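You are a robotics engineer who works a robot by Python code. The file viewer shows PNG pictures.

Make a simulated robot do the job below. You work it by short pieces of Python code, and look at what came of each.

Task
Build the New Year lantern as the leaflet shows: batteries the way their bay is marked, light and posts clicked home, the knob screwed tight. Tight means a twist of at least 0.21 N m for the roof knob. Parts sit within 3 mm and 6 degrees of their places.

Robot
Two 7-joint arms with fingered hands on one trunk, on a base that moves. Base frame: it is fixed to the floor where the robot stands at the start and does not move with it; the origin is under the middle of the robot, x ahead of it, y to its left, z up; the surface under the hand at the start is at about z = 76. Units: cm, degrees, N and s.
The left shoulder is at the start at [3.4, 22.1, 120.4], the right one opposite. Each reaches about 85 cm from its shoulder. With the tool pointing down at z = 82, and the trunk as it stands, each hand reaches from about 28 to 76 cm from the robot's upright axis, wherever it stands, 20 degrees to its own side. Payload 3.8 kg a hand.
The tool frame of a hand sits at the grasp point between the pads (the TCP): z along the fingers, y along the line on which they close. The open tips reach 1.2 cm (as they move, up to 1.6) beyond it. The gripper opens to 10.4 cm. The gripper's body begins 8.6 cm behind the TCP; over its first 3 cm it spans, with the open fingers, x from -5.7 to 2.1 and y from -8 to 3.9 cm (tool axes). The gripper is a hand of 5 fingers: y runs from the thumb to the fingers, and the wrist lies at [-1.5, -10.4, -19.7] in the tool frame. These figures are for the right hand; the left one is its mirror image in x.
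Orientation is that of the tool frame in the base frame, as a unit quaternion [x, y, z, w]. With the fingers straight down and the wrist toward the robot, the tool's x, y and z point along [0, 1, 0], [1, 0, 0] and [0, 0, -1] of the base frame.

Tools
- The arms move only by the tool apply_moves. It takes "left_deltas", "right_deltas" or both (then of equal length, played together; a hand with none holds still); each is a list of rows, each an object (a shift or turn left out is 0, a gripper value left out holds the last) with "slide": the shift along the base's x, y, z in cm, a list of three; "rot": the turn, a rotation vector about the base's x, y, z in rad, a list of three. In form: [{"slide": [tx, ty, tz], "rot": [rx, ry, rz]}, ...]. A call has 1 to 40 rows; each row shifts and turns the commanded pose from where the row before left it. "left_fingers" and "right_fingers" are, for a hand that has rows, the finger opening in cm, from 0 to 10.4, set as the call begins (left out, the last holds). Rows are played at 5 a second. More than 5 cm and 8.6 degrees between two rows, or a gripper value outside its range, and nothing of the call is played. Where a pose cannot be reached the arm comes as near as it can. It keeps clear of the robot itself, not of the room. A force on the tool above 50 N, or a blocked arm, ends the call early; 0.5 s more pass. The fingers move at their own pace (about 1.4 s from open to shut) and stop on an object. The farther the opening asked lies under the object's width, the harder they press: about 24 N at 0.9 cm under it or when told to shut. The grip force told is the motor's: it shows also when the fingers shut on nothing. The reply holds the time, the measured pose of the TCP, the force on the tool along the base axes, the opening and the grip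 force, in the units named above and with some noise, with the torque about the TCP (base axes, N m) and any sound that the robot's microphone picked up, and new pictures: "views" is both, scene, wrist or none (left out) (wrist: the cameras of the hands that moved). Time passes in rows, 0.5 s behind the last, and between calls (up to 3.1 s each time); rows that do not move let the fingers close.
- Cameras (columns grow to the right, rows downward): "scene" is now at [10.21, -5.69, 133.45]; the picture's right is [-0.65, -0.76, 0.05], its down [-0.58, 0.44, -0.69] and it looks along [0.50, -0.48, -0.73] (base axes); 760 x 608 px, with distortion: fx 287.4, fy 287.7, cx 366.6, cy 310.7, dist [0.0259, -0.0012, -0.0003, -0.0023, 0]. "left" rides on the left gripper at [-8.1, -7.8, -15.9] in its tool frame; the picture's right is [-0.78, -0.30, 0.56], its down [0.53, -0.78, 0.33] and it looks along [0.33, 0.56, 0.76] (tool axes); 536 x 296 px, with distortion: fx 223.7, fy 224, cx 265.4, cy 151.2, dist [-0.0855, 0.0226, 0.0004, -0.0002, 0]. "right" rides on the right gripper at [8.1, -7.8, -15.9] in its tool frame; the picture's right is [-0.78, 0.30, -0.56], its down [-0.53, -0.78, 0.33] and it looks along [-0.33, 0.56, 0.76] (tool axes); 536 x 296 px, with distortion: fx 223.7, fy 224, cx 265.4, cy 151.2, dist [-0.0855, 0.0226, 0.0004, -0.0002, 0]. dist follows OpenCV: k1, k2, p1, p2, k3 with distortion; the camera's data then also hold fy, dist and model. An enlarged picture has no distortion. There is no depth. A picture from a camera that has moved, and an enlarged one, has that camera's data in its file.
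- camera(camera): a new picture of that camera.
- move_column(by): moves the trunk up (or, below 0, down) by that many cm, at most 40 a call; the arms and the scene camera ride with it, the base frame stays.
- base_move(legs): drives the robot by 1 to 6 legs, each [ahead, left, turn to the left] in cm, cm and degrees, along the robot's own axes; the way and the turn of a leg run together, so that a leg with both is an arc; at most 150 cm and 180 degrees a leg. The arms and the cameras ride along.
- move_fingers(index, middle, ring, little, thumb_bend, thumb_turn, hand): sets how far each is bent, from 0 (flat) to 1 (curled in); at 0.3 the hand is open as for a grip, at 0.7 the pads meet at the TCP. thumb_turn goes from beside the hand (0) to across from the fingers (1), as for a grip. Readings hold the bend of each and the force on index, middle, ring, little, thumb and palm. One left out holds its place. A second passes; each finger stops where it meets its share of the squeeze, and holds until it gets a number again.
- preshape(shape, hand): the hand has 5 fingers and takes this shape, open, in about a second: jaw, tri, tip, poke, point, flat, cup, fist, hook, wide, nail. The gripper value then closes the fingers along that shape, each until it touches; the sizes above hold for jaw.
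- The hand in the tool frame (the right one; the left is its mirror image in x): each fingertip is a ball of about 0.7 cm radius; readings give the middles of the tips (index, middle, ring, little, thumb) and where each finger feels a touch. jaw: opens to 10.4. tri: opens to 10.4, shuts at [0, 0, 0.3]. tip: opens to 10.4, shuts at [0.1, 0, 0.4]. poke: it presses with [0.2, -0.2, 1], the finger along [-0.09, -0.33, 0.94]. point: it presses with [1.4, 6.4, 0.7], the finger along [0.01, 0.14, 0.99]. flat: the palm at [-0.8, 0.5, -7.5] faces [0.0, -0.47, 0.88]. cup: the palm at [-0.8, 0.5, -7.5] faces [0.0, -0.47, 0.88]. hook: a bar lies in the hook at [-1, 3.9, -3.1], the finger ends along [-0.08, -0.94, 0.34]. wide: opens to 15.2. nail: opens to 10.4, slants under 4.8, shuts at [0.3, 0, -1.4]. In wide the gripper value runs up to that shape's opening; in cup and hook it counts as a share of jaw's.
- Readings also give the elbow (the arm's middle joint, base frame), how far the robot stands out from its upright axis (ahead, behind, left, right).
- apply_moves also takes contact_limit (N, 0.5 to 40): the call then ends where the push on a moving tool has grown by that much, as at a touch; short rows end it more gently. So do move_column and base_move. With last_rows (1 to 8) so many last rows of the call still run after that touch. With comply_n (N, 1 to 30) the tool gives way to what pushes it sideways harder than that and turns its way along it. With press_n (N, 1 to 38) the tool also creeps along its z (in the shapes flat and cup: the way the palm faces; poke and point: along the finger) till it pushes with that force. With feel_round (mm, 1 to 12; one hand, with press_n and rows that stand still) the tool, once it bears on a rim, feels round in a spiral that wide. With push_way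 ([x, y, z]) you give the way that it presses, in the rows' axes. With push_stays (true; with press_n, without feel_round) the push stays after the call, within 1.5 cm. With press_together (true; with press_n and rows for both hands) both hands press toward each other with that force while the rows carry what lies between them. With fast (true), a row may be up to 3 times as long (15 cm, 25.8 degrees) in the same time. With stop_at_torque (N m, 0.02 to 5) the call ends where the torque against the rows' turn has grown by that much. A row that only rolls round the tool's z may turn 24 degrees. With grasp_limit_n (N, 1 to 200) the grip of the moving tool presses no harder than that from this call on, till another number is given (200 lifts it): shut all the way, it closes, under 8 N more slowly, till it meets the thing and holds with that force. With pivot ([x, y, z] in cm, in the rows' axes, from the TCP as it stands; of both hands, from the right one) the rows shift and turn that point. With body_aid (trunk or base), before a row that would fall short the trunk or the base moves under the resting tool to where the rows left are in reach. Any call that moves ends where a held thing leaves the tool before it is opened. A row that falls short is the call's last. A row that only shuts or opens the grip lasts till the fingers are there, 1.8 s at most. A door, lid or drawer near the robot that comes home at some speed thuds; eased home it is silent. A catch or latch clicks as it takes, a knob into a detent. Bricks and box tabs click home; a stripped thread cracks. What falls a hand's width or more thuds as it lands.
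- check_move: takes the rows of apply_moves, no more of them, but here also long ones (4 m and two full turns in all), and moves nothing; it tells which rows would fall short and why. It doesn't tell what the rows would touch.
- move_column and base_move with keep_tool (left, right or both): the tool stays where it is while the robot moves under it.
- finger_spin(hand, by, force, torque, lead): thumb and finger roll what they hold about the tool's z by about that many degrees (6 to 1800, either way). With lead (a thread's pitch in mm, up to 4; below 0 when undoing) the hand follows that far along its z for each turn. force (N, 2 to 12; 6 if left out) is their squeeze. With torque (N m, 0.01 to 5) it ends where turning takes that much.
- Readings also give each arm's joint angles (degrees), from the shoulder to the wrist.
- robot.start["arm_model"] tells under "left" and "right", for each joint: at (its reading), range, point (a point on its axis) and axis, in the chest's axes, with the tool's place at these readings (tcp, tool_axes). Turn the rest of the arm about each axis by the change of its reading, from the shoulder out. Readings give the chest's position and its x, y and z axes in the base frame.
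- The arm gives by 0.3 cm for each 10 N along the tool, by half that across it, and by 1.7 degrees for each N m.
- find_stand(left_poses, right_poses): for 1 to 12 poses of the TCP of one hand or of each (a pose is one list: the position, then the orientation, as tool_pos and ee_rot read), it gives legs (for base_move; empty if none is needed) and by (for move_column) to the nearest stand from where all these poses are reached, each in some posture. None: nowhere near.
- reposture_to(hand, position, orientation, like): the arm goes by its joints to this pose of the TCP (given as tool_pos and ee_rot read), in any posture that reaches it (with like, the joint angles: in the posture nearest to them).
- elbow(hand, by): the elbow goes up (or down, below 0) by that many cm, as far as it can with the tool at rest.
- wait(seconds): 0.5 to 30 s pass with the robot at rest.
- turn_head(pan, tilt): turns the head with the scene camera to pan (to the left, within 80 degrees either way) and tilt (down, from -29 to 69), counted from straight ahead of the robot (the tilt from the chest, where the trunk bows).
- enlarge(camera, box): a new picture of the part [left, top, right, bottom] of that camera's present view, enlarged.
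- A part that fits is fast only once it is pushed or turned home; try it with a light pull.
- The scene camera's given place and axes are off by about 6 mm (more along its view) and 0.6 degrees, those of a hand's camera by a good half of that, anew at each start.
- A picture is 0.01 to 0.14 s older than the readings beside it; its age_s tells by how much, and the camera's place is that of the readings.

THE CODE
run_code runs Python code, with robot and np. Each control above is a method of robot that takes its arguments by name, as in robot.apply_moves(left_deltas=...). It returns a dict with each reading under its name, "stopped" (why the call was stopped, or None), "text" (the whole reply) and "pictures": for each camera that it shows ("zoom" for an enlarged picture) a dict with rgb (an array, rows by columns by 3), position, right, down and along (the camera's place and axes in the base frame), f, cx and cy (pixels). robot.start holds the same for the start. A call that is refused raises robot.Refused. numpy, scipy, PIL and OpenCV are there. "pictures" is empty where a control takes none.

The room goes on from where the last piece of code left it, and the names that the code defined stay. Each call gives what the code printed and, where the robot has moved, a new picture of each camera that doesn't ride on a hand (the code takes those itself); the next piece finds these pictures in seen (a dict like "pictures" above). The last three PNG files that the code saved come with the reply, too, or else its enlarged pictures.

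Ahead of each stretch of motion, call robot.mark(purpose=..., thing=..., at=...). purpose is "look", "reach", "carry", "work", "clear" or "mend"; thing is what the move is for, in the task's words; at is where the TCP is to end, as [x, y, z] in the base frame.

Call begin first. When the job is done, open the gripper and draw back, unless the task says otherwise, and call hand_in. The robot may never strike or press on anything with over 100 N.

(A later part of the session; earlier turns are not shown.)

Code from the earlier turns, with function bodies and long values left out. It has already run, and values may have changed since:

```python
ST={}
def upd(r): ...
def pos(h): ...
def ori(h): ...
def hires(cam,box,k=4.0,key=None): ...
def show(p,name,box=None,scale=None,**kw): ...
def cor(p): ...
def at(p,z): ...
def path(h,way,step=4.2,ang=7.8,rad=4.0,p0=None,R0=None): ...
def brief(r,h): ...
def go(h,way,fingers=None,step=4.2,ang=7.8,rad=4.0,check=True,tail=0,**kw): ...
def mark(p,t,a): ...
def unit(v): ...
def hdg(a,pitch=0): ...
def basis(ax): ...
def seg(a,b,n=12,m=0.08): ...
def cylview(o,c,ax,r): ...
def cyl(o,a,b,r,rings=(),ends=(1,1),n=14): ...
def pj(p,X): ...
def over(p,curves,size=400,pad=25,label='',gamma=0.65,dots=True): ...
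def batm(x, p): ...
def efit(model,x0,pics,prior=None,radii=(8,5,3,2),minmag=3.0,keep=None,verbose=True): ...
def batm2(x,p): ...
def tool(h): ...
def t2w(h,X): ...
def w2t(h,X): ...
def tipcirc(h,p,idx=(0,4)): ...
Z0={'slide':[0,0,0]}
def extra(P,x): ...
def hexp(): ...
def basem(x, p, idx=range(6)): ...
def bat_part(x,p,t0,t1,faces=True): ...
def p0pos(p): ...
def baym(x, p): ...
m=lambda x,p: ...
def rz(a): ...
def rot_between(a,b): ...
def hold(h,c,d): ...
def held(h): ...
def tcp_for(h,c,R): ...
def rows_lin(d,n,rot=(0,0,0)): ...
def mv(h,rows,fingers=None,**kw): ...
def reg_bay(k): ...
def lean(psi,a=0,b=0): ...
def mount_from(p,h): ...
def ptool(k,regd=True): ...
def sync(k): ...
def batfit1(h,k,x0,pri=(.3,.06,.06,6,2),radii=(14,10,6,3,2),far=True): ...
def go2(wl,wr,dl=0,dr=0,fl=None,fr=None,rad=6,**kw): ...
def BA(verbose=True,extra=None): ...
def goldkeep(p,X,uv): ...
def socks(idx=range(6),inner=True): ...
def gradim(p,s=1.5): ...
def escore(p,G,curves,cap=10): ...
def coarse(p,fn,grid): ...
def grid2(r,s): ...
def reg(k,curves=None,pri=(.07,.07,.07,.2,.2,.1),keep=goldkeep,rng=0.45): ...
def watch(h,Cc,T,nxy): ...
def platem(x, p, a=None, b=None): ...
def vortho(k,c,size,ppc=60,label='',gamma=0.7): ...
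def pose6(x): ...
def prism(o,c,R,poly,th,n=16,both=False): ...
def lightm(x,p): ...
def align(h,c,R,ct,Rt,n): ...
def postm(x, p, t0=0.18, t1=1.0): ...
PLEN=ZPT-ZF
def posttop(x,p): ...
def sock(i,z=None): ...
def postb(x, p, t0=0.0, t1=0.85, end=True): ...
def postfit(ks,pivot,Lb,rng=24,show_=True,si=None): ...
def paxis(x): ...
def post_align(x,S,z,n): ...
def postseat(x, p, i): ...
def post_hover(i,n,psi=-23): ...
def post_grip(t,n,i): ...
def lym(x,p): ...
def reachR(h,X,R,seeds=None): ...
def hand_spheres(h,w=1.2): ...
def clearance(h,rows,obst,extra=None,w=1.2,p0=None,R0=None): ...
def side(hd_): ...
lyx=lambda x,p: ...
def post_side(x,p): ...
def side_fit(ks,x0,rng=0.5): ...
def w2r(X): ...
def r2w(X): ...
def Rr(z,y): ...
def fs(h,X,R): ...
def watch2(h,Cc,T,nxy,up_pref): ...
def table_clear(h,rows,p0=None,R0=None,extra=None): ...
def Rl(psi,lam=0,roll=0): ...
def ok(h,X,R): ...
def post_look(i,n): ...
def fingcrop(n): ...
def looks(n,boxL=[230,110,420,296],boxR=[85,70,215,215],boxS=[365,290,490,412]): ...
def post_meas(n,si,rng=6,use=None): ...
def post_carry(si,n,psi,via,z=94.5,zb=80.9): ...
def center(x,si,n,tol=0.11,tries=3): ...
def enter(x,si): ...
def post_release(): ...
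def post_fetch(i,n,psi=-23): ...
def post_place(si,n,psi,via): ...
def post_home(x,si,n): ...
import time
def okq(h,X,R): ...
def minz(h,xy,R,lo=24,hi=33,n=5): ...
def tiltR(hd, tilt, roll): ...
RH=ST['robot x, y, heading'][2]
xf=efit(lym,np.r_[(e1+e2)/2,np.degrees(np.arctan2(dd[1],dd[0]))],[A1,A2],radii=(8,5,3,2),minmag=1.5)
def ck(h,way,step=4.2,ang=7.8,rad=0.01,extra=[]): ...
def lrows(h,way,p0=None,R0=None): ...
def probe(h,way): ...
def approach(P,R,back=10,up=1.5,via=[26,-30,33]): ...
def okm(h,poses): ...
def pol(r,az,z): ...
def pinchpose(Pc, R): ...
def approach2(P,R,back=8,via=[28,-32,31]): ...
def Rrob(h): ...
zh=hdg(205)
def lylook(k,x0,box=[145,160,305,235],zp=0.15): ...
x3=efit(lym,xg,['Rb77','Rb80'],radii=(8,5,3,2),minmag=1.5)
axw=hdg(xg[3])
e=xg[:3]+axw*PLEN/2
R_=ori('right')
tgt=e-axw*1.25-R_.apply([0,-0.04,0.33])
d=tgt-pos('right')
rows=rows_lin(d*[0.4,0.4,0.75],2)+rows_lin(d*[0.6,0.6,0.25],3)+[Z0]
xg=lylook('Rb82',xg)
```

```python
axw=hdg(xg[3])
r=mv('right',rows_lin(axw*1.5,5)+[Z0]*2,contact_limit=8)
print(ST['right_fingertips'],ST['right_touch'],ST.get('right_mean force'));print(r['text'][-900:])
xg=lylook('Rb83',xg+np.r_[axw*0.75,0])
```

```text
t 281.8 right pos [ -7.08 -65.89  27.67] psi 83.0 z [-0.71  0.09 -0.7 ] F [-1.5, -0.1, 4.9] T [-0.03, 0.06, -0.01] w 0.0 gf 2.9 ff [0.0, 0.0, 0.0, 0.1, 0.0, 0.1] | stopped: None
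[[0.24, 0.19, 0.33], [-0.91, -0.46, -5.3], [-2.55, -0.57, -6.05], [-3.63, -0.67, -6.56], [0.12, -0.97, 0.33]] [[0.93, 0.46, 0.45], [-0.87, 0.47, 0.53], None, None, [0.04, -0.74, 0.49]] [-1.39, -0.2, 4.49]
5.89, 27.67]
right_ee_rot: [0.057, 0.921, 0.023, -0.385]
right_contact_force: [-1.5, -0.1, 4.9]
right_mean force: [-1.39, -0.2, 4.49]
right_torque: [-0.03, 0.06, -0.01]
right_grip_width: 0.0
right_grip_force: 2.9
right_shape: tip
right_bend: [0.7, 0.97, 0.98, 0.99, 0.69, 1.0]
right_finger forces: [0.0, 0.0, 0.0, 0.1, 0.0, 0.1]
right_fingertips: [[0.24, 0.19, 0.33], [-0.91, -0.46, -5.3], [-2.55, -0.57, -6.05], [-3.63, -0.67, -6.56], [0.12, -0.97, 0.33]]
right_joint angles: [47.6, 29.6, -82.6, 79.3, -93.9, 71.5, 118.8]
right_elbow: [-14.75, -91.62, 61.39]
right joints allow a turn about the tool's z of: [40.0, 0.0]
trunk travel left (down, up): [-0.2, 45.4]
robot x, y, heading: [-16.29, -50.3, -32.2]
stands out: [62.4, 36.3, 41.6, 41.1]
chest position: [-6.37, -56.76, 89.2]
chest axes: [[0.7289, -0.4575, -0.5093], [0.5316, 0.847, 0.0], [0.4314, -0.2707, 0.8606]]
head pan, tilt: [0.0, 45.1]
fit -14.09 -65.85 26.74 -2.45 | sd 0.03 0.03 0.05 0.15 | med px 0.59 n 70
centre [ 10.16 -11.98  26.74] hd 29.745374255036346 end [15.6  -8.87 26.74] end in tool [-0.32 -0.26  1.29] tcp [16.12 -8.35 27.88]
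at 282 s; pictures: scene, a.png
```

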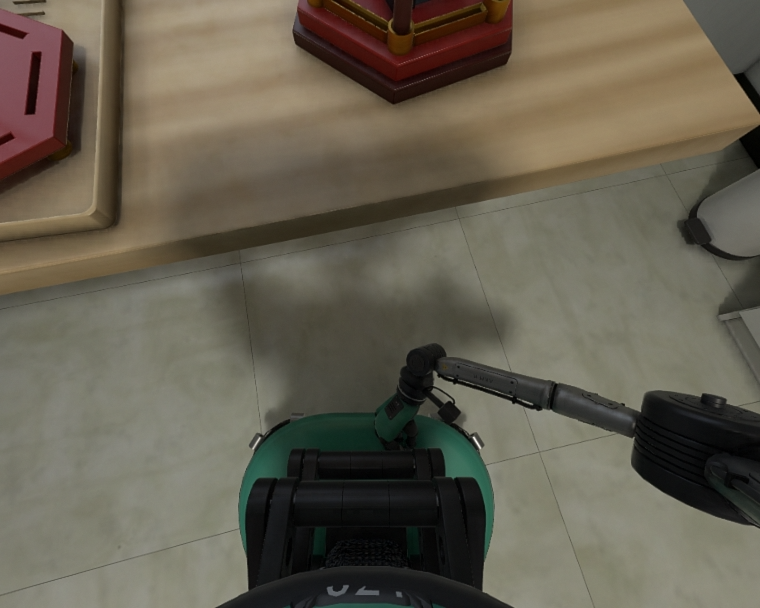

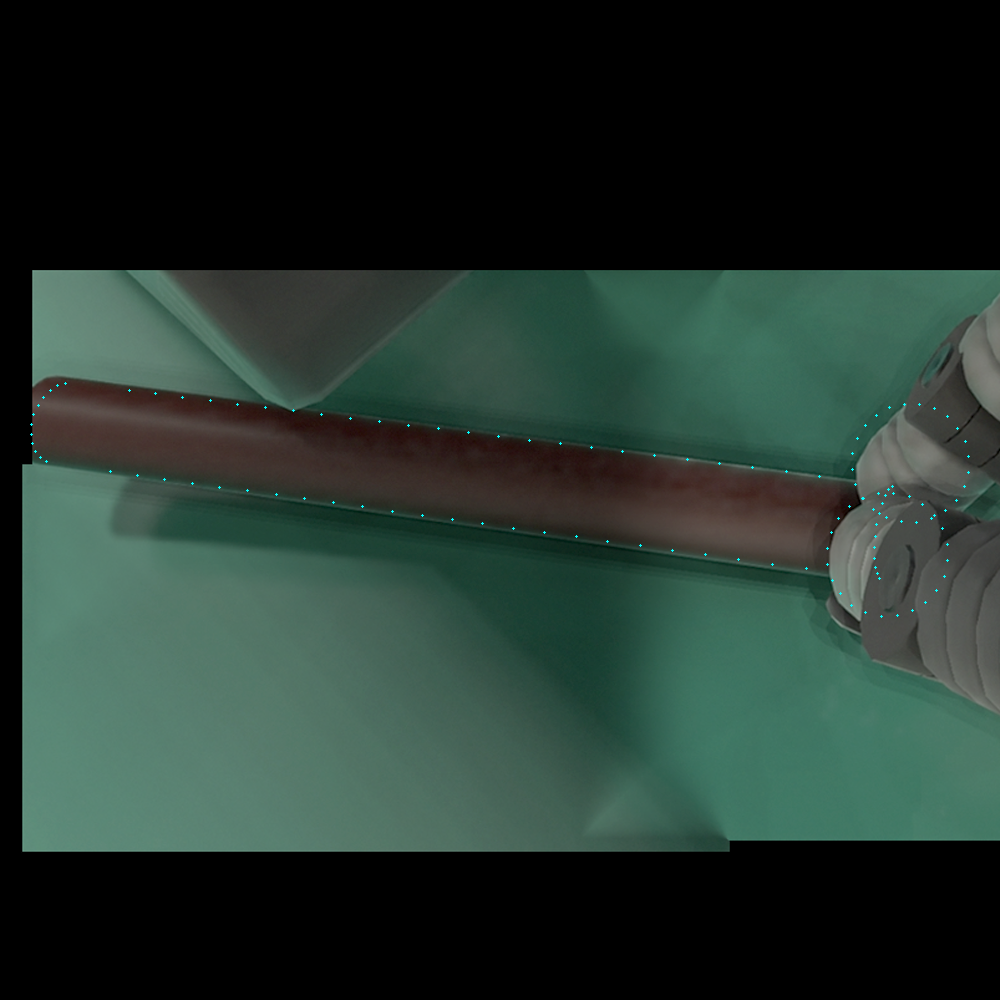

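```python
r=mv('right',rows_lin(-axw*0.3+[0,0,0.1],3)+rows_lin(-axw*0.05+[0,0,0.4],4)+rows_lin(axw*0.8+[0,0,0.9],2))
xg=lylook('Rb84',np.r_[xg[:2],26.52,xg[3]],box=[130,160,305,235])
```

```text
t 284.1 right pos [ -6.68 -65.9   29.05] psi 82.9 z [-0.7   0.09 -0.7 ] F [0.4, 0.4, -0.1] T [0.0, 0.03, 0.03] w 0.0 gf 2.9 ff [0.1, 0.0, 0.0, 0.0, 0.1, 0.0] | stopped: None
fit -13.62 -66.29 26.47 -1.87 | sd 0.03 0.02 0.04 0.17 | med px 0.42 n 54
centre [ 10.79 -12.1   26.47] hd 30.334886185333602 end [16.21 -8.93 26.47] end in tool [-1.52 -0.64  2.25] tcp [16.41 -8.12 29.13]
at 284 s; pictures: scene, a.png
```

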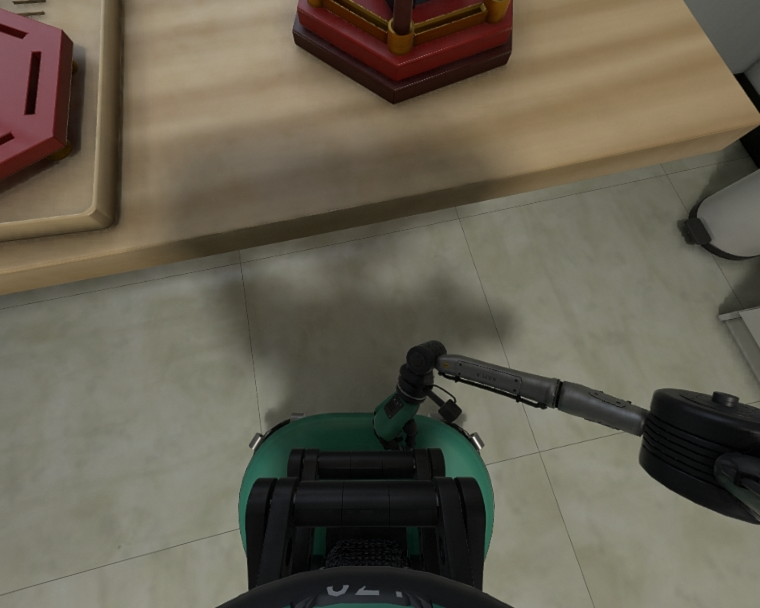

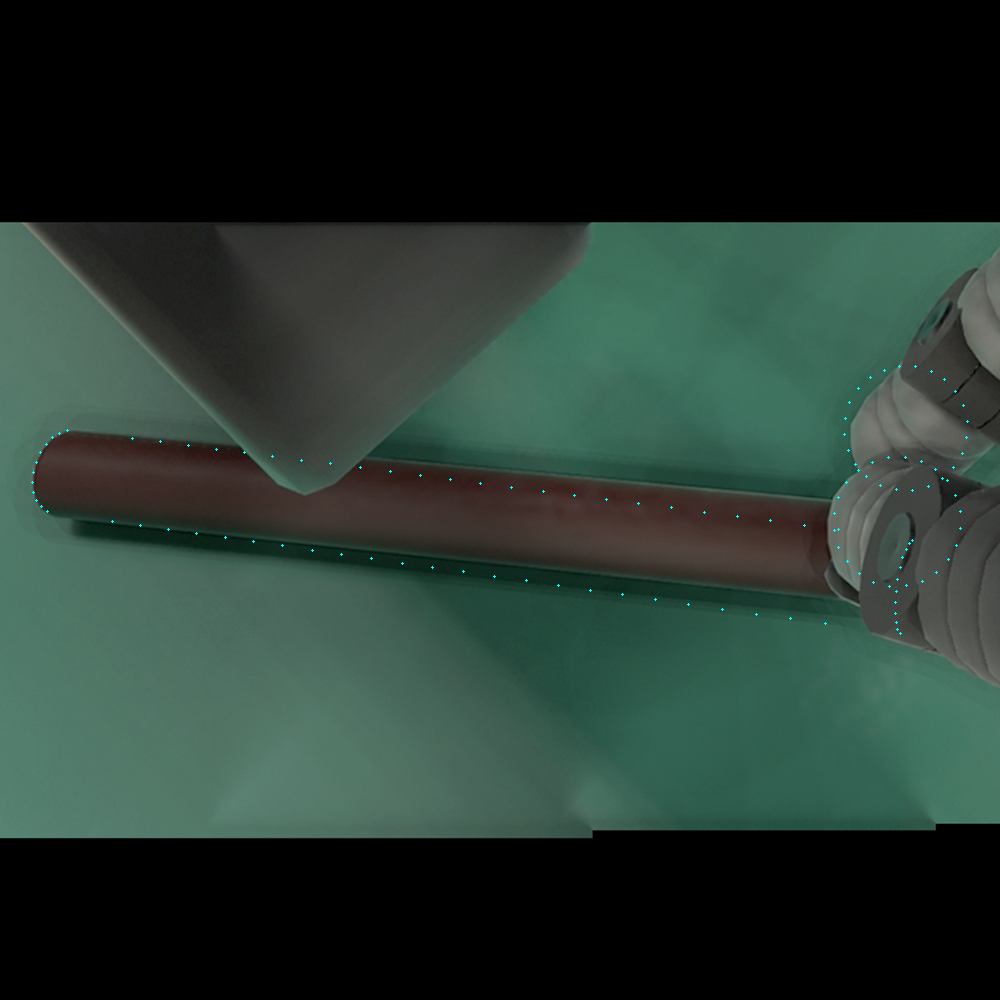

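```python
r=upd(robot.preshape(shape='nail',hand='right'));print(ST['right_fingertips'],ST['right_grip_width'])
r=mv('right',[Z0],fingers=2.0);print(ST['right_fingertips'],ST['right_bend'])
def lylook(k,x0,box=[130,150,315,235],zp=0.1,rng=0.8):
    hires('right',box,6,k);sync(k);c=cor(k)
    c2=dict(c);im=c['rgb'].astype(float);m_=np.clip((im[...,0]/(im[...,1]+1)-0.55)*255,0,255);c2['rgb']=np.dstack([m_]*3).astype(np.uint8)
    G=gradim(c2);best=(-1,)
    for dh in np.arange(-6,6.1,1.5):
        for g in grid2(rng,0.12):
            x=x0+[g[0],g[1],0,dh];s=escore(c2,G,lym(x,c2))
            if s>best[0]:best=(s,x)
    x=efit(lym,best[1],[c2],prior=[1,1,zp,10],radii=(8,5,3,2),minmag=3)
    over(c,lym(x,c)+tipcirc('right',c,(0,4)),1000).save('a.png')
    e=x[:3]+hdg(x[3])*PLEN/2;print('centre',w2r(x[:3]),'hd',x[3]-RH,'end',w2r(e),'end in tool',w2t('right',e),'tcp',w2r(pos('right')));return x
xg=lylook('Rb85',np.r_[xg[:2],26.52,xg[3]+1])
hires('right',[235,150,315,235],6,'Rb86');show(cor('Rb86'),'b.png')
print(probe('right',[(pos('right')-[0,0,5],None)]))
```

```text
[[0.07, 5.44, 0.38], [-0.86, -0.44, -4.8], [-2.42, -0.53, -5.78], [-3.59, -0.69, -6.37], [-0.06, -5.81, 0.22]] 9.54
t 287.6 right pos [ -6.59 -65.94  29.15] psi 82.8 z [-0.7   0.09 -0.7 ] F [0.0, 1.0, -0.3] T [-0.01, 0.0, 0.01] w 2.07 gf 0.0 ff [0.0, 0.0, 0.0, 0.0, 0.0, 0.1] | stopped: None
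[[0.24, 1.54, -1.44], [-0.86, -0.44, -4.8], [-2.49, -0.69, -5.61], [-3.51, -0.81, -6.26], [0.23, -1.79, -1.64]] [0.73, 0.94, 0.96, 0.97, 0.5, 1.0]
fit -13.49 -65.95 26.45 -0.01 | sd 0.08 0.04 0.09 0.13 | med px 0.63 n 62
centre [ 10.72 -11.74  26.45] hd 32.19034889115836 end [16.03 -8.4  26.45] end in tool [-1.52 -0.19  2.16] tcp [16.37 -8.03 29.05]
b.png box [0, 0, 550, 518] scale 1.931
(1, 3.1, "the arm would meet the robot's body", 0.0)
at 288 s; pictures: scene, a.png, b.png
```

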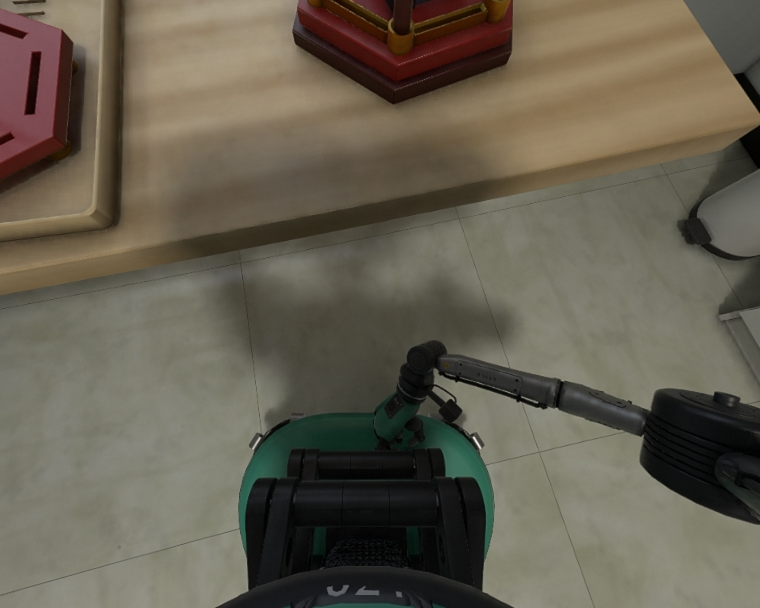

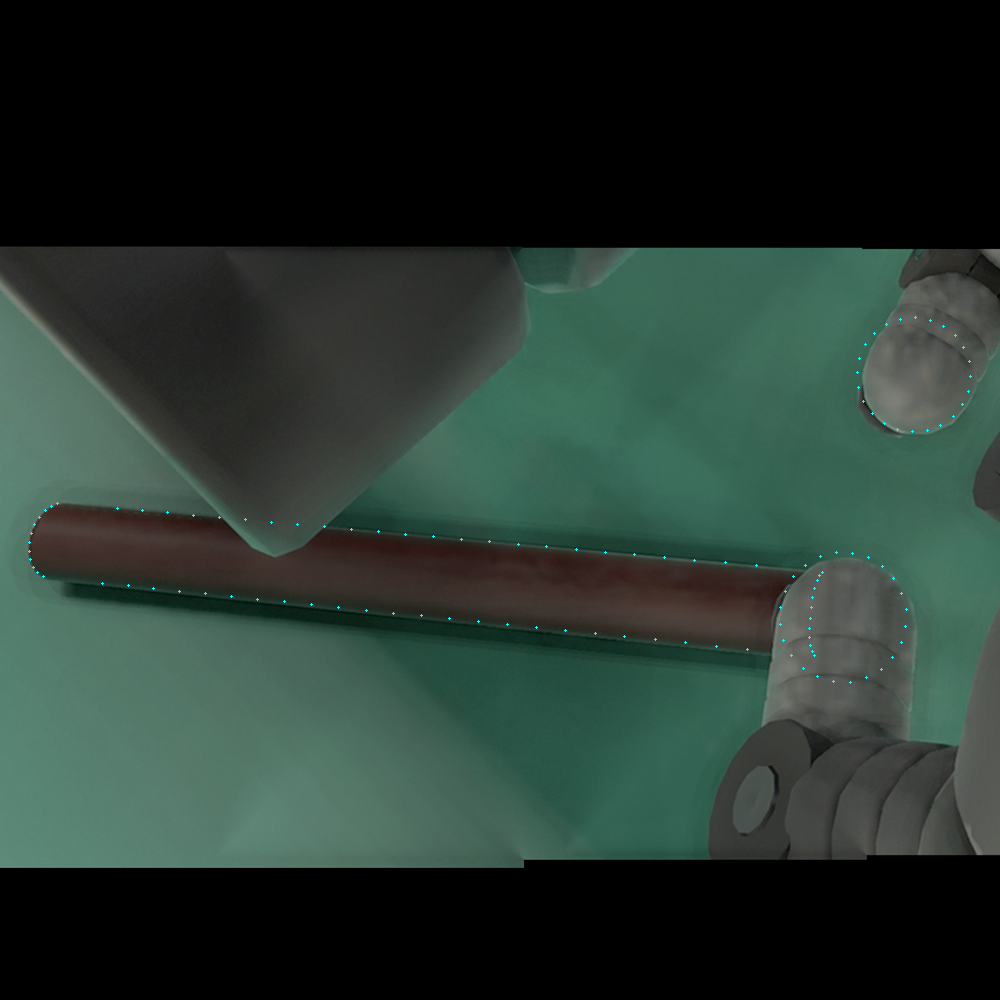

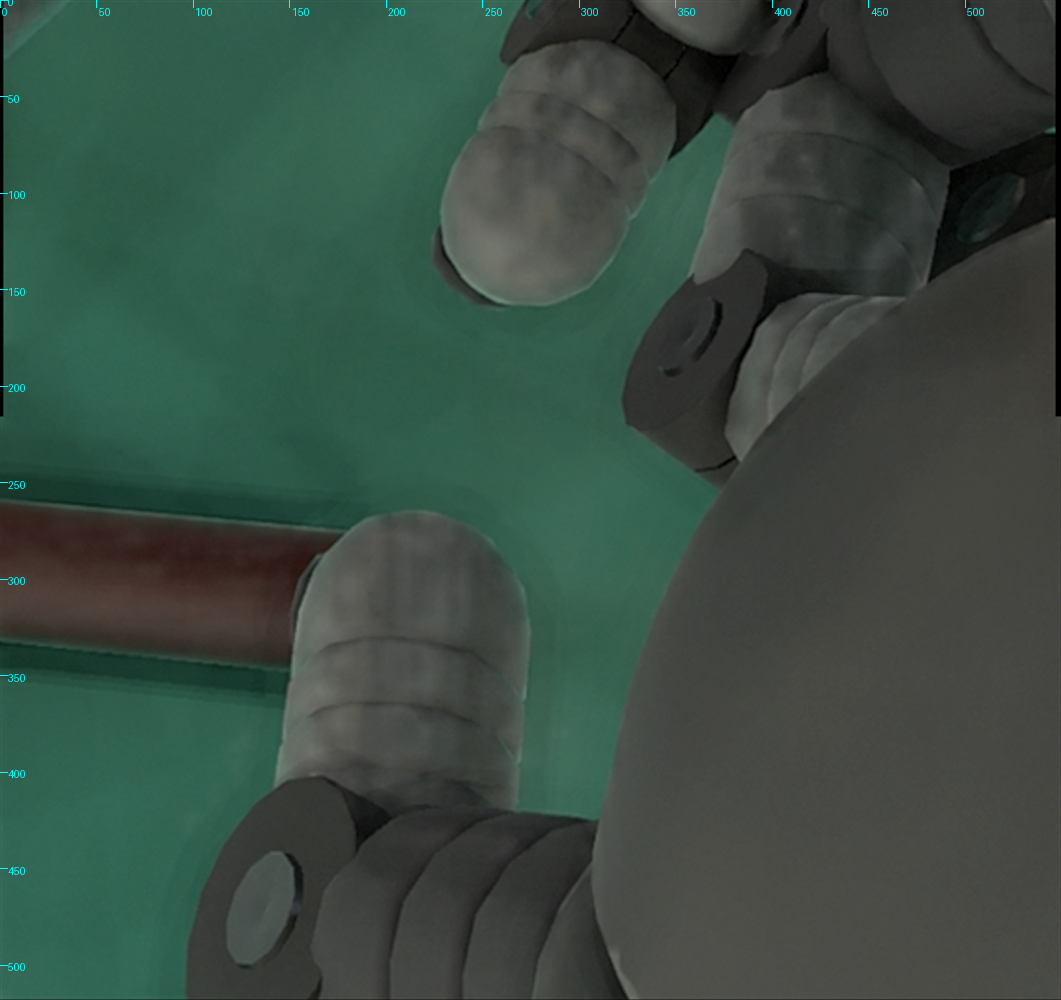

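```python
cc=w2r(xg[:3]);ah=xg[3]-RH;ax=hdg(ah);nr=hdg(ah-90);TIPM=np.array([0.235,-0.12,-1.54])
def nailpose(Pc,R): return Pc-rz(-RH).apply(R.apply(TIPM))
def lowest(Pc,R,z0=28.2):
    P=nailpose(at(Pc,z0),R);o=unit(np.r_[P[:2],0])
    w=[(r2w(w2r(pos('right'))+hdg(0)*8),None),(r2w(P+o*9+[0,0,1]),R),(r2w(P),None),(r2w(P-[0,0,3]),None)]
    p=probe('right',w)
    return round(z0-3+p[1],1) if p[0]==4 else 'x%d:%.1f'%p[:2]
t0=time.time()
for t in (0,3,6,9):
    for s in (5,0,-5):
        print(t,s,(cc+nr*t+ax*s)[:2].round(1),[lowest(cc+nr*t+ax*s,tiltR(ah+180,tau,90)) for tau in (-20,-10,0,10,20,30)],round(time.time()-t0))
```

```text
0 5 [14.9 -9.1] ['x3:8.1', 'x3:7.4', 'x3:6.5', 'x3:5.2', 'x3:3.6', 'x3:2.2'] 2
0 0 [ 10.7 -11.7] ['x2:5.3', 'x2:4.8', 'x2:4.1', 'x2:2.1', 'x2:1.7', 'x2:1.0'] 5
0 -5 [  6.5 -14.4] ['x2:11.8', 'x2:11.6', 'x2:11.0', 'x2:10.4', 'x2:9.8', 'x2:9.5'] 7
3 5 [ 16.5 -11.6] ['x3:5.2', 'x3:4.3', 'x3:3.6', 'x3:3.0', 'x3:1.4', 27.4] 9
3 0 [ 12.3 -14.3] ['x2:2.4', 'x2:1.7', 'x3:9.0', 'x3:8.9', 'x3:8.8', 'x3:7.7'] 11
3 -5 [  8.1 -16.9] ['x2:11.7', 'x2:11.2', 'x2:9.2', 'x2:9.0', 'x2:8.8', 'x2:8.2'] 14
6 5 [ 18.1 -14.2] ['x3:3.4', 'x3:2.3', 'x3:1.1', 27.3, 27.4, 27.3] 16
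6 0 [ 13.9 -16.8] ['x3:5.1', 'x3:5.4', 'x3:5.4', 'x3:5.8', 'x3:5.8', 'x3:5.0'] 18
6 -5 [  9.7 -19.5] ['x2:8.8', 'x2:8.5', 'x2:8.4', 'x2:8.0', 'x2:7.4', 'x3:4.3'] 20
9 5 [ 19.7 -16.7] ['x3:1.4', 'x3:0.4', 27.3, 27.3, 27.4, 27.3] 22
9 0 [ 15.5 -19.4] ['x3:1.8', 'x3:2.1', 'x3:2.4', 'x3:2.4', 'x3:2.5', 'x3:1.8'] 24
9 -5 [ 11.3 -22. ] [27.3, 27.3, 28.0, 'x3:0.8', 'x3:1.3', 'x3:1.1'] 26
at 288 s; pictures: scene
```

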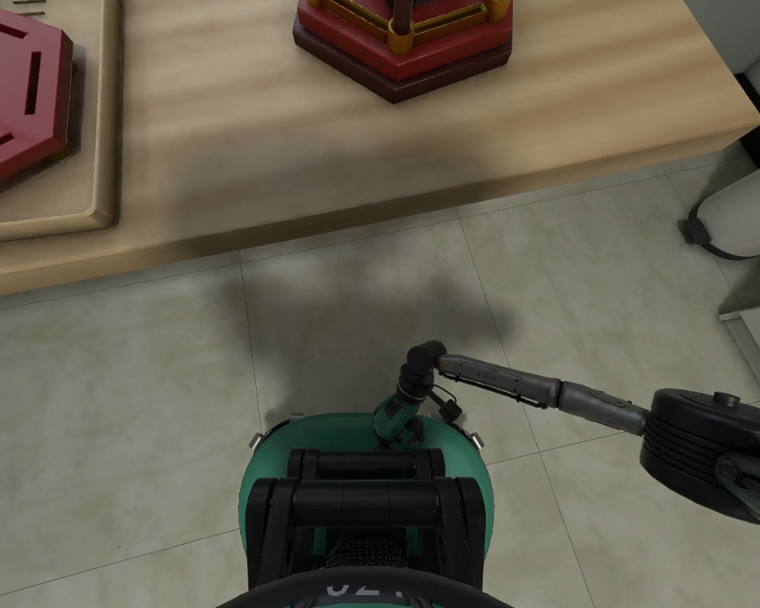

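```python
for s in (5.6,5.2):
  for hd in (212,202,192,182):
    print(s,hd,[lowest(cc+ax*s,tiltR(hd,tau,90),z0=27.9) for tau in (24,28,32,36,40)])
```

```text
5.6 212 ['x3:2.0', 'x3:1.6', 'x3:1.1', 'x3:0.6', 'x3:1.1']
5.6 202 ['x3:1.1', 'x3:0.6', 27.4, 27.6, 'x3:1.1']
5.6 192 ['x3:0.4', 27.4, 27.4, 27.6, 'x3:1.1']
5.6 182 ['x3:0.8', 27.3, 27.3, 27.6, 'x3:0.9']
5.2 212 ['x3:2.4', 'x3:2.0', 'x3:1.5', 'x3:1.0', 'x3:1.1']
5.2 202 ['x3:1.6', 'x3:1.1', 'x3:0.7', 27.7, 'x3:1.1']
5.2 192 ['x3:0.9', 27.3, 27.4, 27.6, 'x3:1.1']
5.2 182 ['x3:1.4', 27.3, 27.3, 27.6, 'x3:0.9']
at 288 s; pictures: scene
```

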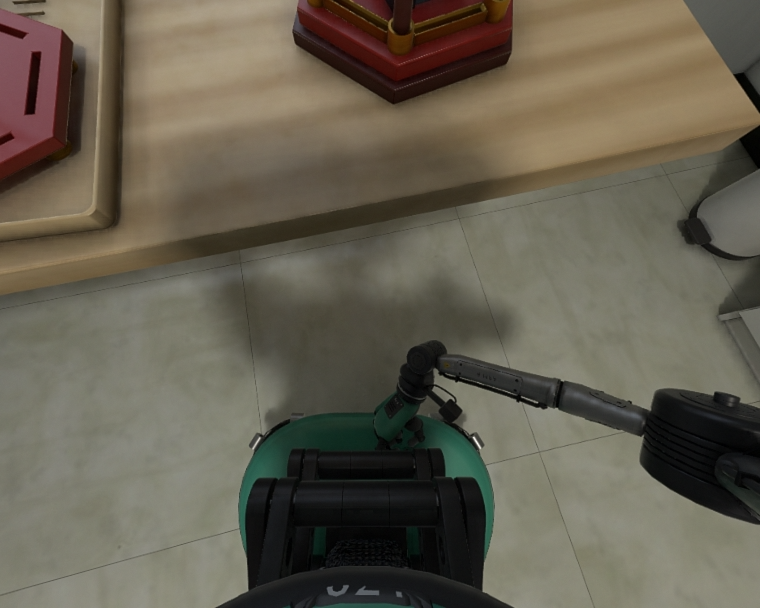

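```python
R1=tiltR(192,30,90)
way=[(r2w(nailpose(at(cc+ax*8.0,28.2),R1)),R1),(r2w(nailpose(at(cc+ax*5.6,27.75),R1)),None),(r2w(nailpose(at(cc+ax*5.25,27.38),R1)),None)]
mark('mend','post',way[-1][0])
r=go('right',way,step=1.2,ang=4,rad=0.8,tail=1,contact_limit=3)
def tipm(h='right'): 
    f=np.array(ST[h+'_fingertips']);return (f[0]+f[4])/2
xg=lylook('Rb87',xg);print('tips',w2r(t2w('right',tipm())),probe('right',[(pos('right')-[0,0,1],None)]))
```

```text
t 290.3 right pos [ -8.54 -65.72  25.83] psi 69.8 z [-0.47  0.17 -0.87] F [-0.3, -0.3, -0.1] T [0.0, -0.01, -0.03] w 1.96 gf 0.0 ff [0.0, 0.0, 0.0, 0.0, 0.1, 0.0] | stopped: None
fit -13.42 -65.98 26.41 -0.12 | sd 0.01 0.01 0.03 0.12 | med px 0.53 n 66
centre [ 10.79 -11.73  26.41] hd 32.080295420548204 end [16.11 -8.4  26.41] end in tool [-1.06  0.27 -1.13] tcp [14.71 -8.97 25.96]
tips [15.22 -8.91 27.26] (1, 1.0, "the arm would meet the robot's body", 0.0)
at 290 s; pictures: scene, a.png
```

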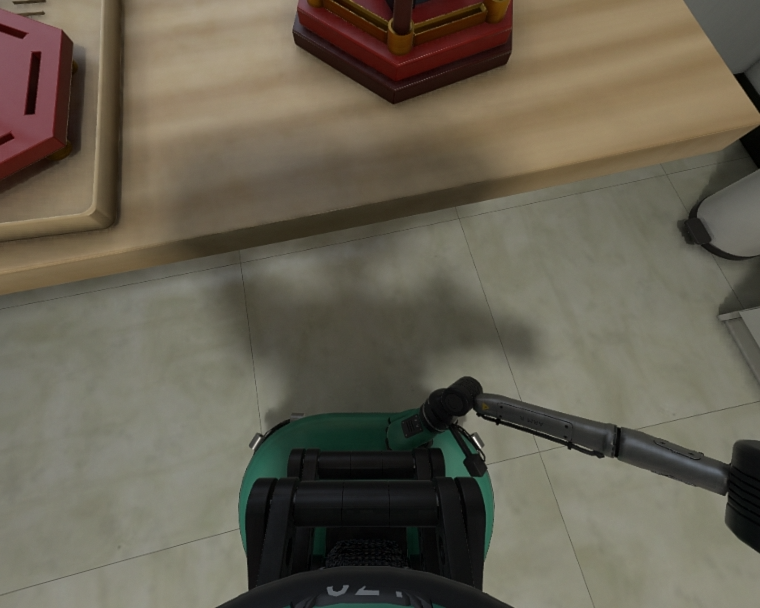

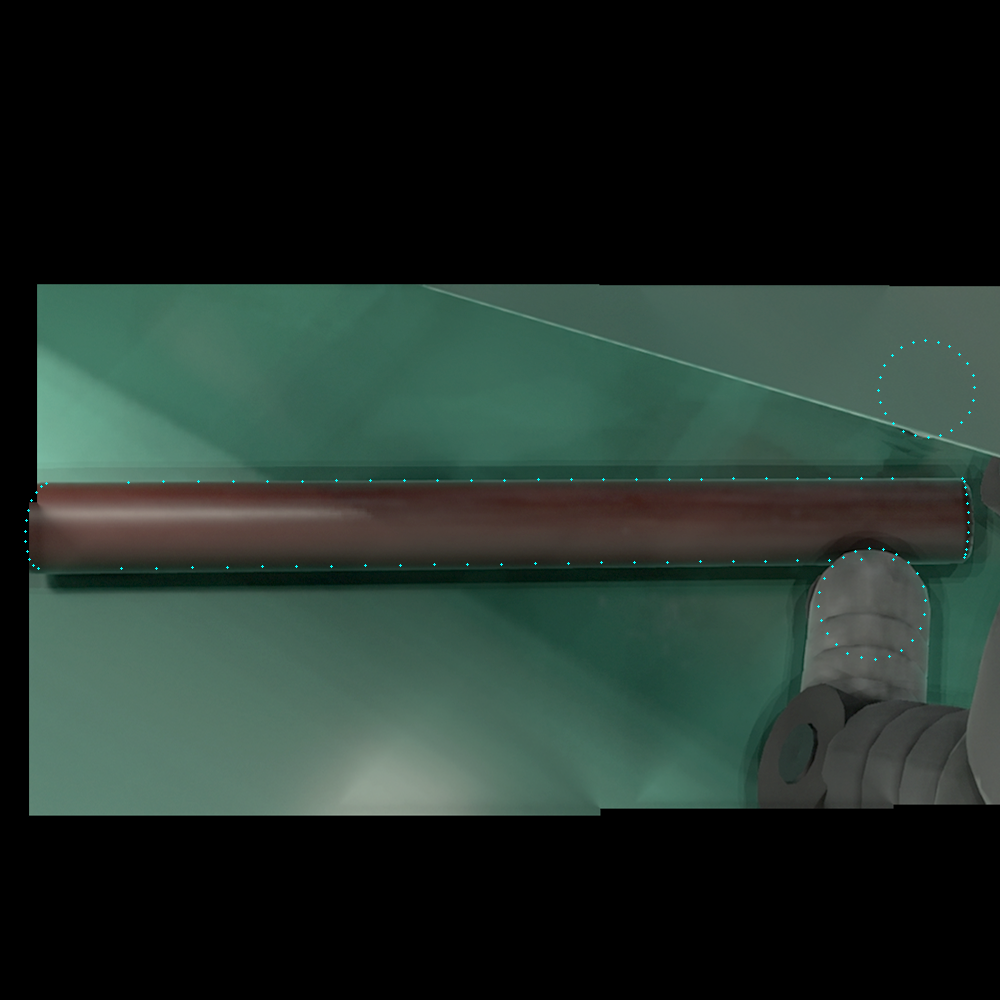

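```python
cc=w2r(xg[:3]);ah=xg[3]-RH;ax=hdg(ah);nr=hdg(ah-90);TIPM=tipm();print(TIPM)
z0=w2r(t2w('right',TIPM))[2]
def W(t,s,hd,tau,dz=0.03):
    R=tiltR(hd,tau,90);return (r2w(nailpose(at(cc+nr*t+ax*s,z0+dz),R)),R)
way=[W(1.5,5.2,195,30),W(3,5.1,202,28),W(4.8,5.0,208,24),W(6.6,4.9,212,16)]
rows=path('right',way,0.45,1.6,0.8);print(len(rows),robot.check_move(right_deltas=rows)['text'][:250])
mark('mend','post',way[-1][0])
r=go('right',way,step=0.45,ang=1.6,rad=0.8,tail=1,contact_limit=4)
xg=lylook('Rb88',xg+np.r_[rz(RH).apply(nr*6.1),0],box=[120,140,315,235],rng=1.5);print('tips',w2r(t2w('right',tipm())),probe('right',[(pos('right')-[0,0,1],None)]))
```

```text
[ 0.22 -0.05 -1.38]
20 every row is in reach
right fingertips at the last pose, as now bent (base frame): [[-8.6, -70.8, 27.2], [-6.5, -72.9, 30.2], [-4.8, -73.2, 30.5], [-3.5, -73.3, 30.9], [-8.5, -74.3, 27.4]]
t 294.7 right pos [ -8.79 -72.57  25.69] psi 89.9 z [-0.27  0.   -0.96] F [-1.2, 0.2, -0.2] T [-0.01, -0.05, 0.0] w 1.96 gf 0.0 ff [0.1, 0.0, 0.1, 0.1, 0.0, 0.0] | stopped: None
fit -13.91 -71.12 26.41 -7.17 | sd 0.03 0.05 0.10 0.28 | med px 0.74 n 27
centre [ 13.12 -16.35  26.41] hd 25.028106612049797 end [ 18.8  -13.69  26.41] end in tool [-0.89  0.61 -0.89] tcp [ 18.2  -14.79  25.79]
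tips [ 18.37 -14.75  27.18] (1, 1.0, "the arm would meet the robot's body", 0.0)
at 295 s; pictures: scene, a.png
```

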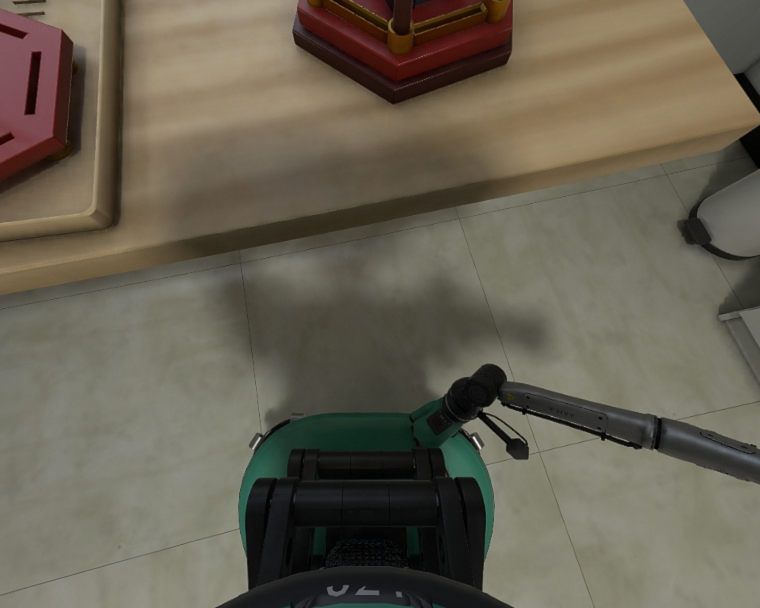

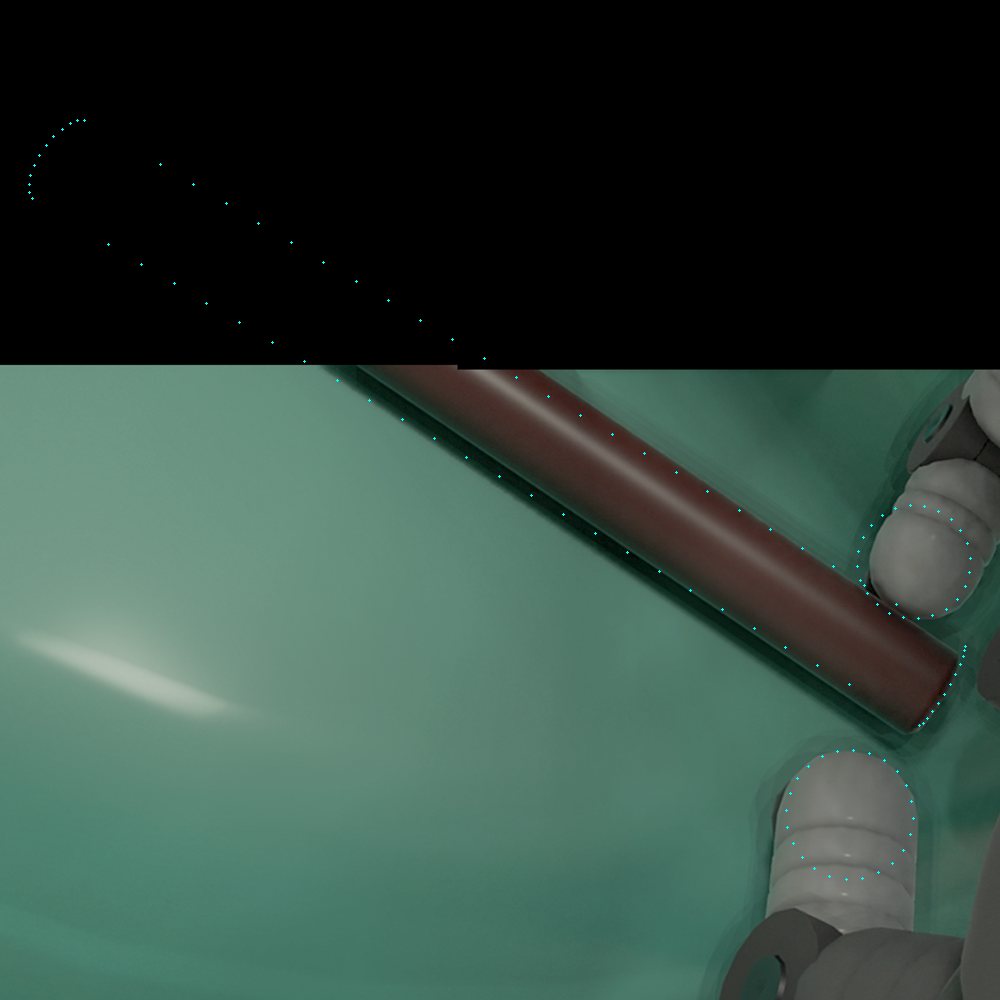

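```python
def lylook(k,x0,box=[130,60,320,235],zp=0.1,rng=0.8,hr=6):
    hires('right',box,6,k);sync(k);c=cor(k)
    c2=dict(c);im=c['rgb'].astype(float);m_=np.clip((im[...,0]/(im[...,1]+1)-0.55)*255,0,255);c2['rgb']=np.dstack([m_]*3).astype(np.uint8)
    G=gradim(c2);best=(-1,);e0=x0[:3]+hdg(x0[3])*PLEN/2
    for dh in np.arange(-hr,hr+.1,1.0):
        for g in grid2(rng,0.15):
            x=np.r_[e0+[g[0],g[1],0]-hdg(x0[3]+dh)*PLEN/2,x0[3]+dh];s=escore(c2,G,lym(x,c2))
            if s>best[0]:best=(s,x)
    x=efit(lym,best[1],[c2],prior=[1,1,zp,10],radii=(8,5,3,2),minmag=3)
    over(c,lym(x,c)+tipcirc('right',c,(0,4)),1000).save('a.png')
    e=x[:3]+hdg(x[3])*PLEN/2;print('centre',w2r(x[:3]),'r %.1f'%np.linalg.norm(w2r(x[:3])[:2]),'hd',x[3]-RH,'end',w2r(e),'r %.1f'%np.linalg.norm(w2r(e)[:2]),'end in tool',w2t('right',e),'tcp',w2r(pos('right')));return x
e=xg[:3]+hdg(xg[3])*PLEN/2
xg=lylook('Rb89',np.r_[e-hdg(xg[3]-6)*PLEN/2,xg[3]-6],hr=9)
```

```text
fit -13.61 -70.89 26.33 -10.83 | sd 0.02 0.02 0.04 0.13 | med px 0.78 n 60
centre [ 13.25 -15.98  26.33] r 20.8 hd 21.372670673789095 end [ 19.09 -13.7   26.33] r 23.5 end in tool [-1.14  0.45 -0.88] tcp [ 18.2  -14.79  25.79]
at 295 s; pictures: a.png
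```

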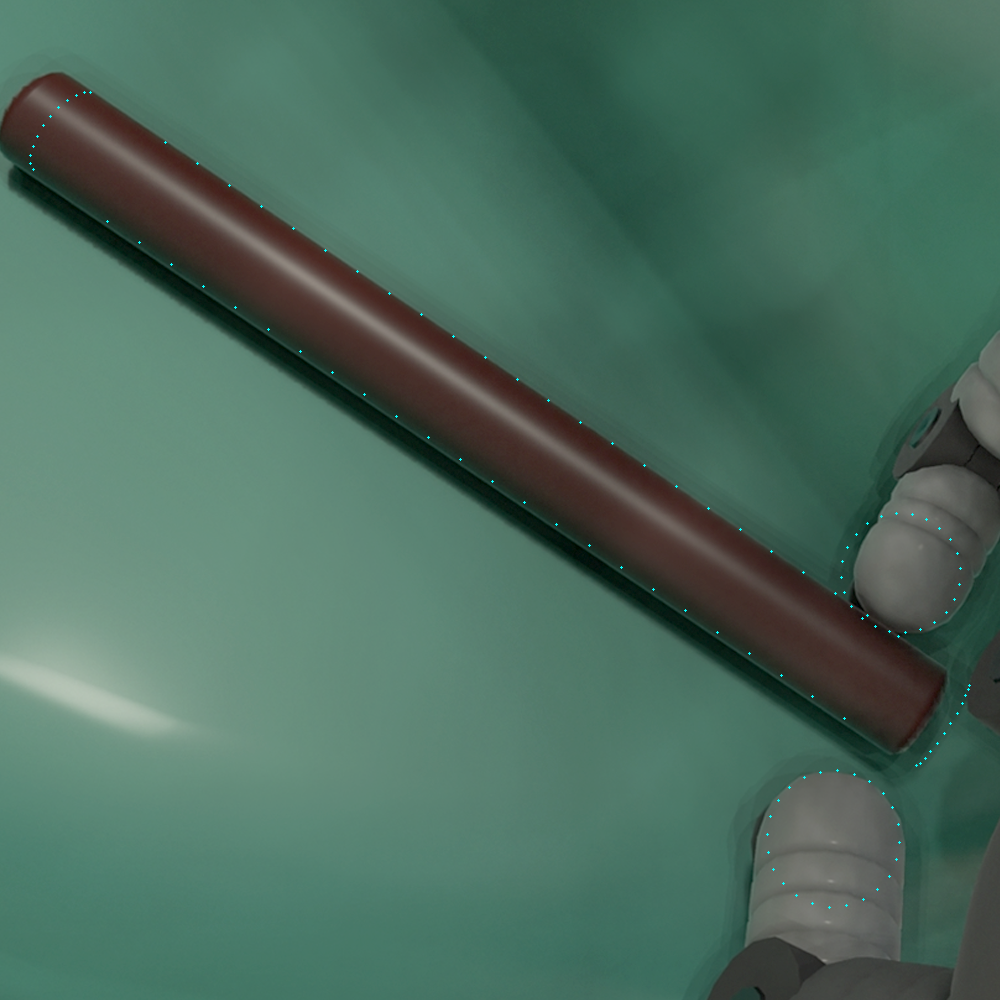

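```python
def lyfit(k,x0,zp=0.1,rng=0.8,hr=6):
    c=cor(k)
    c2=dict(c);im=c['rgb'].astype(float);m_=np.clip((im[...,0]/(im[...,1]+1)-0.55)*255,0,255);c2['rgb']=np.dstack([m_]*3).astype(np.uint8)
    G=gradim(c2);best=(-1,);e0=x0[:3]+hdg(x0[3])*PLEN/2
    for dh in np.arange(-hr,hr+.1,1.0):
        for g in np.arange(-rng,rng+.01,0.05):
            x=np.r_[e0+hdg(x0[3]+90)*g-hdg(x0[3]+dh)*PLEN/2,x0[3]+dh];s=escore(c2,G,lym(x,c2)[:2])
            if s>best[0]:best=(s,x)
    x=best[1];x=max([x+np.r_[hdg(x[3])*g,0] for g in np.arange(-2,2,0.03)],key=lambda y:escore(c2,G,lym(y,c2)[2:]))
    x=efit(lym,x,[c2],prior=[1,1,zp,10],radii=(8,5,3,2),minmag=3)
    over(c,lym(x,c)+tipcirc('right',c,(0,4)),1000).save('a.png')
    e=x[:3]+hdg(x[3])*PLEN/2;print('centre',w2r(x[:3]),'r %.1f'%np.linalg.norm(w2r(x[:3])[:2]),'hd',x[3]-RH,'end',w2r(e),'r %.1f'%np.linalg.norm(w2r(e)[:2]),'end in tool',w2t('right',e),'tcp',w2r(pos('right')));return x
def lylook(k,x0,box=[130,60,320,235],**kw):
    hires('right',box,6,k);sync(k);return lyfit(k,x0,**kw)
xg=lyfit('Rb89',np.r_[xg[:2],26.42,xg[3]],zp=0.3)
cc=w2r(xg[:3]);ah=xg[3]-RH;ax=hdg(ah);nr=hdg(ah-90);TIPM=tipm();z0=w2r(t2w('right',TIPM))[2]
for s in (5,4.6,4.2):
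    print(s,[(tau,probe('right',[W(0,s,ah+180,tau,0.1)])[:2]) for tau in (5,10,15,20,25)])
```

```text
fit -13.92 -70.86 26.39 -10.80 | sd 0.01 0.02 0.03 0.13 | med px 1.03 n 69
centre [ 12.97 -16.13  26.39] r 20.7 hd 21.40255048203921 end [ 18.81 -13.84  26.39] r 23.4 end in tool [-0.82  0.47 -0.85] tcp [ 18.2  -14.79  25.79]
5 [(5, (1, 0.2)), (10, (0, 0.0)), (15, (0, 0.0)), (20, (0, 0.0)), (25, (0, 0.0))]
4.6 [(5, (1, 0.5)), (10, (0, 0.0)), (15, (0, 0.0)), (20, (0, 0.0)), (25, (0, 0.0))]
4.2 [(5, (1, 0.7)), (10, (1, 0.6)), (15, (0, 0.0)), (20, (0, 0.0)), (25, (0, 0.0))]
at 295 s; pictures: scene, a.png
```

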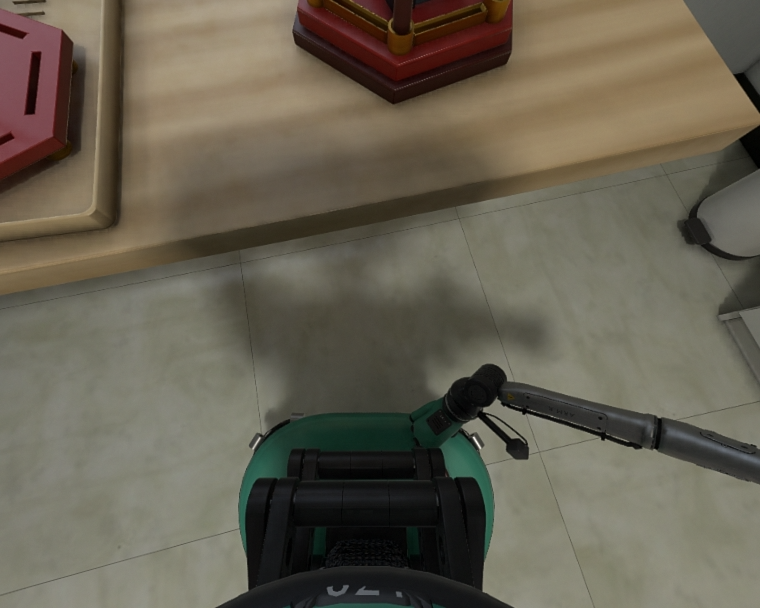

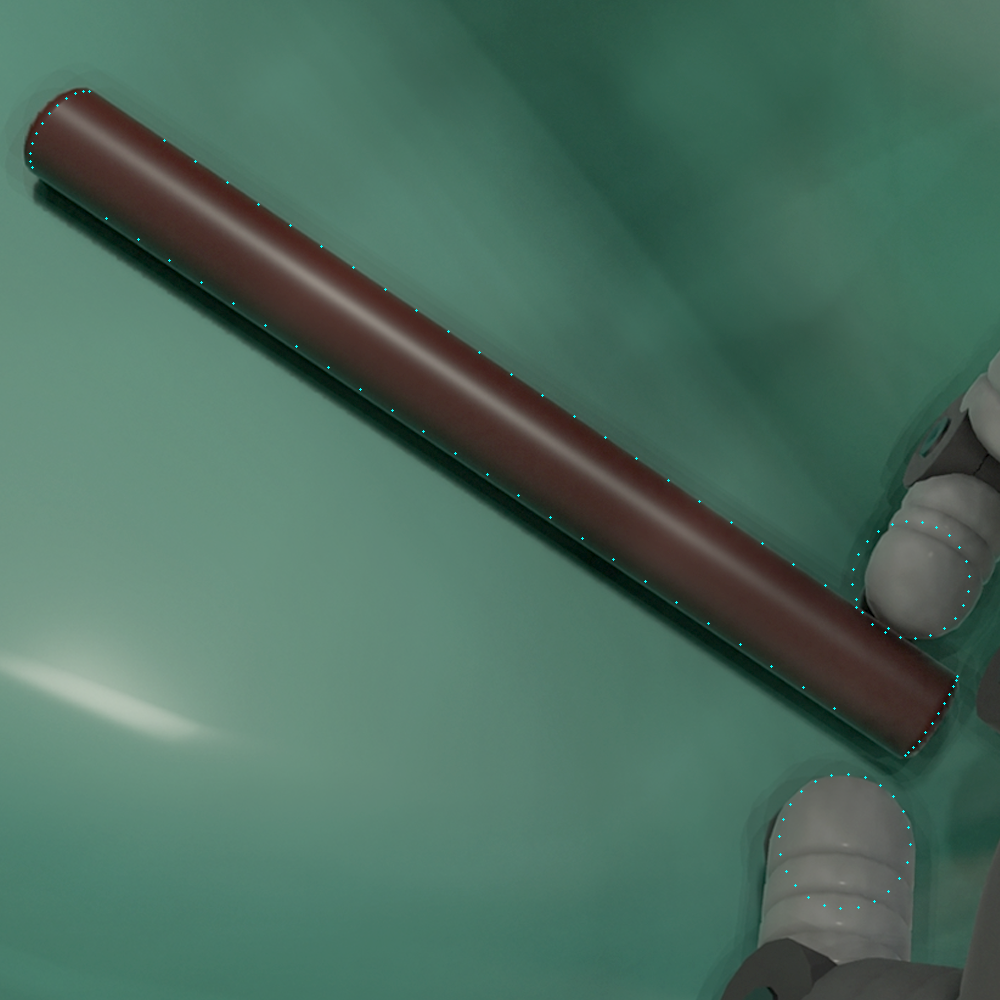

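```python
TIPM=np.array([0.23,-0.08,-1.45]);z0=w2r(t2w('right',TIPM))[2]
way=[W(0.1,4.8,ah+180,14,0.0)]
mark('mend','post',way[-1][0])
rows=path('right',way,0.4,3,0.8)+rows_lin([0,0,-0.1],1)+[Z0]
r=mv('right',rows,contact_limit=3)
r=mv('right',[Z0]*5,fingers=0.3,grasp_limit_n=4)
print(ST['right_fingertips'],ST['right_touch'],ST.get('right_mean force'),'touch' in r['text'])
xg=lylook('Rb90',xg,hr=3)
```

```text
t 296.3 right pos [ -9.31 -71.8   25.75] psi 79.3 z [-0.24  0.04 -0.97] F [-0.6, -1.4, 0.0] T [0.04, 0.02, 0.02] w 1.96 gf 0.1 ff [0.0, 0.0, 0.0, 0.0, 0.0, 0.1] | stopped: None
t 298.1 right pos [ -9.31 -71.81  25.76] psi 79.3 z [-0.24  0.04 -0.97] F [0.0, -0.1, 0.1] T [0.02, -0.03, 0.0] w 0.51 gf 4.3 ff [4.3, 0.0, 0.0, 0.0, 4.4, 0.1] | stopped: None
[[0.41, 0.85, -1.37], [-0.8, -0.4, -5.48], [-2.52, -0.59, -6.27], [-3.67, -0.63, -6.71], [0.27, -1.43, -1.49]] [[-0.09, 0.39, -0.66], None, None, None, [-0.12, -0.77, -0.65]] [0.08, -0.09, 0.1] True
fit -14.00 -71.12 26.41 -11.47 | sd 0.01 0.01 0.03 0.12 | med px 1.21 n 69
centre [ 13.04 -16.39  26.41] r 20.9 hd 20.734770915471046 end [ 18.91 -14.17  26.41] r 23.6 end in tool [-1.37 -0.26 -0.93] tcp [ 17.37 -14.5   25.84]
at 298 s; pictures: scene, a.png
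```

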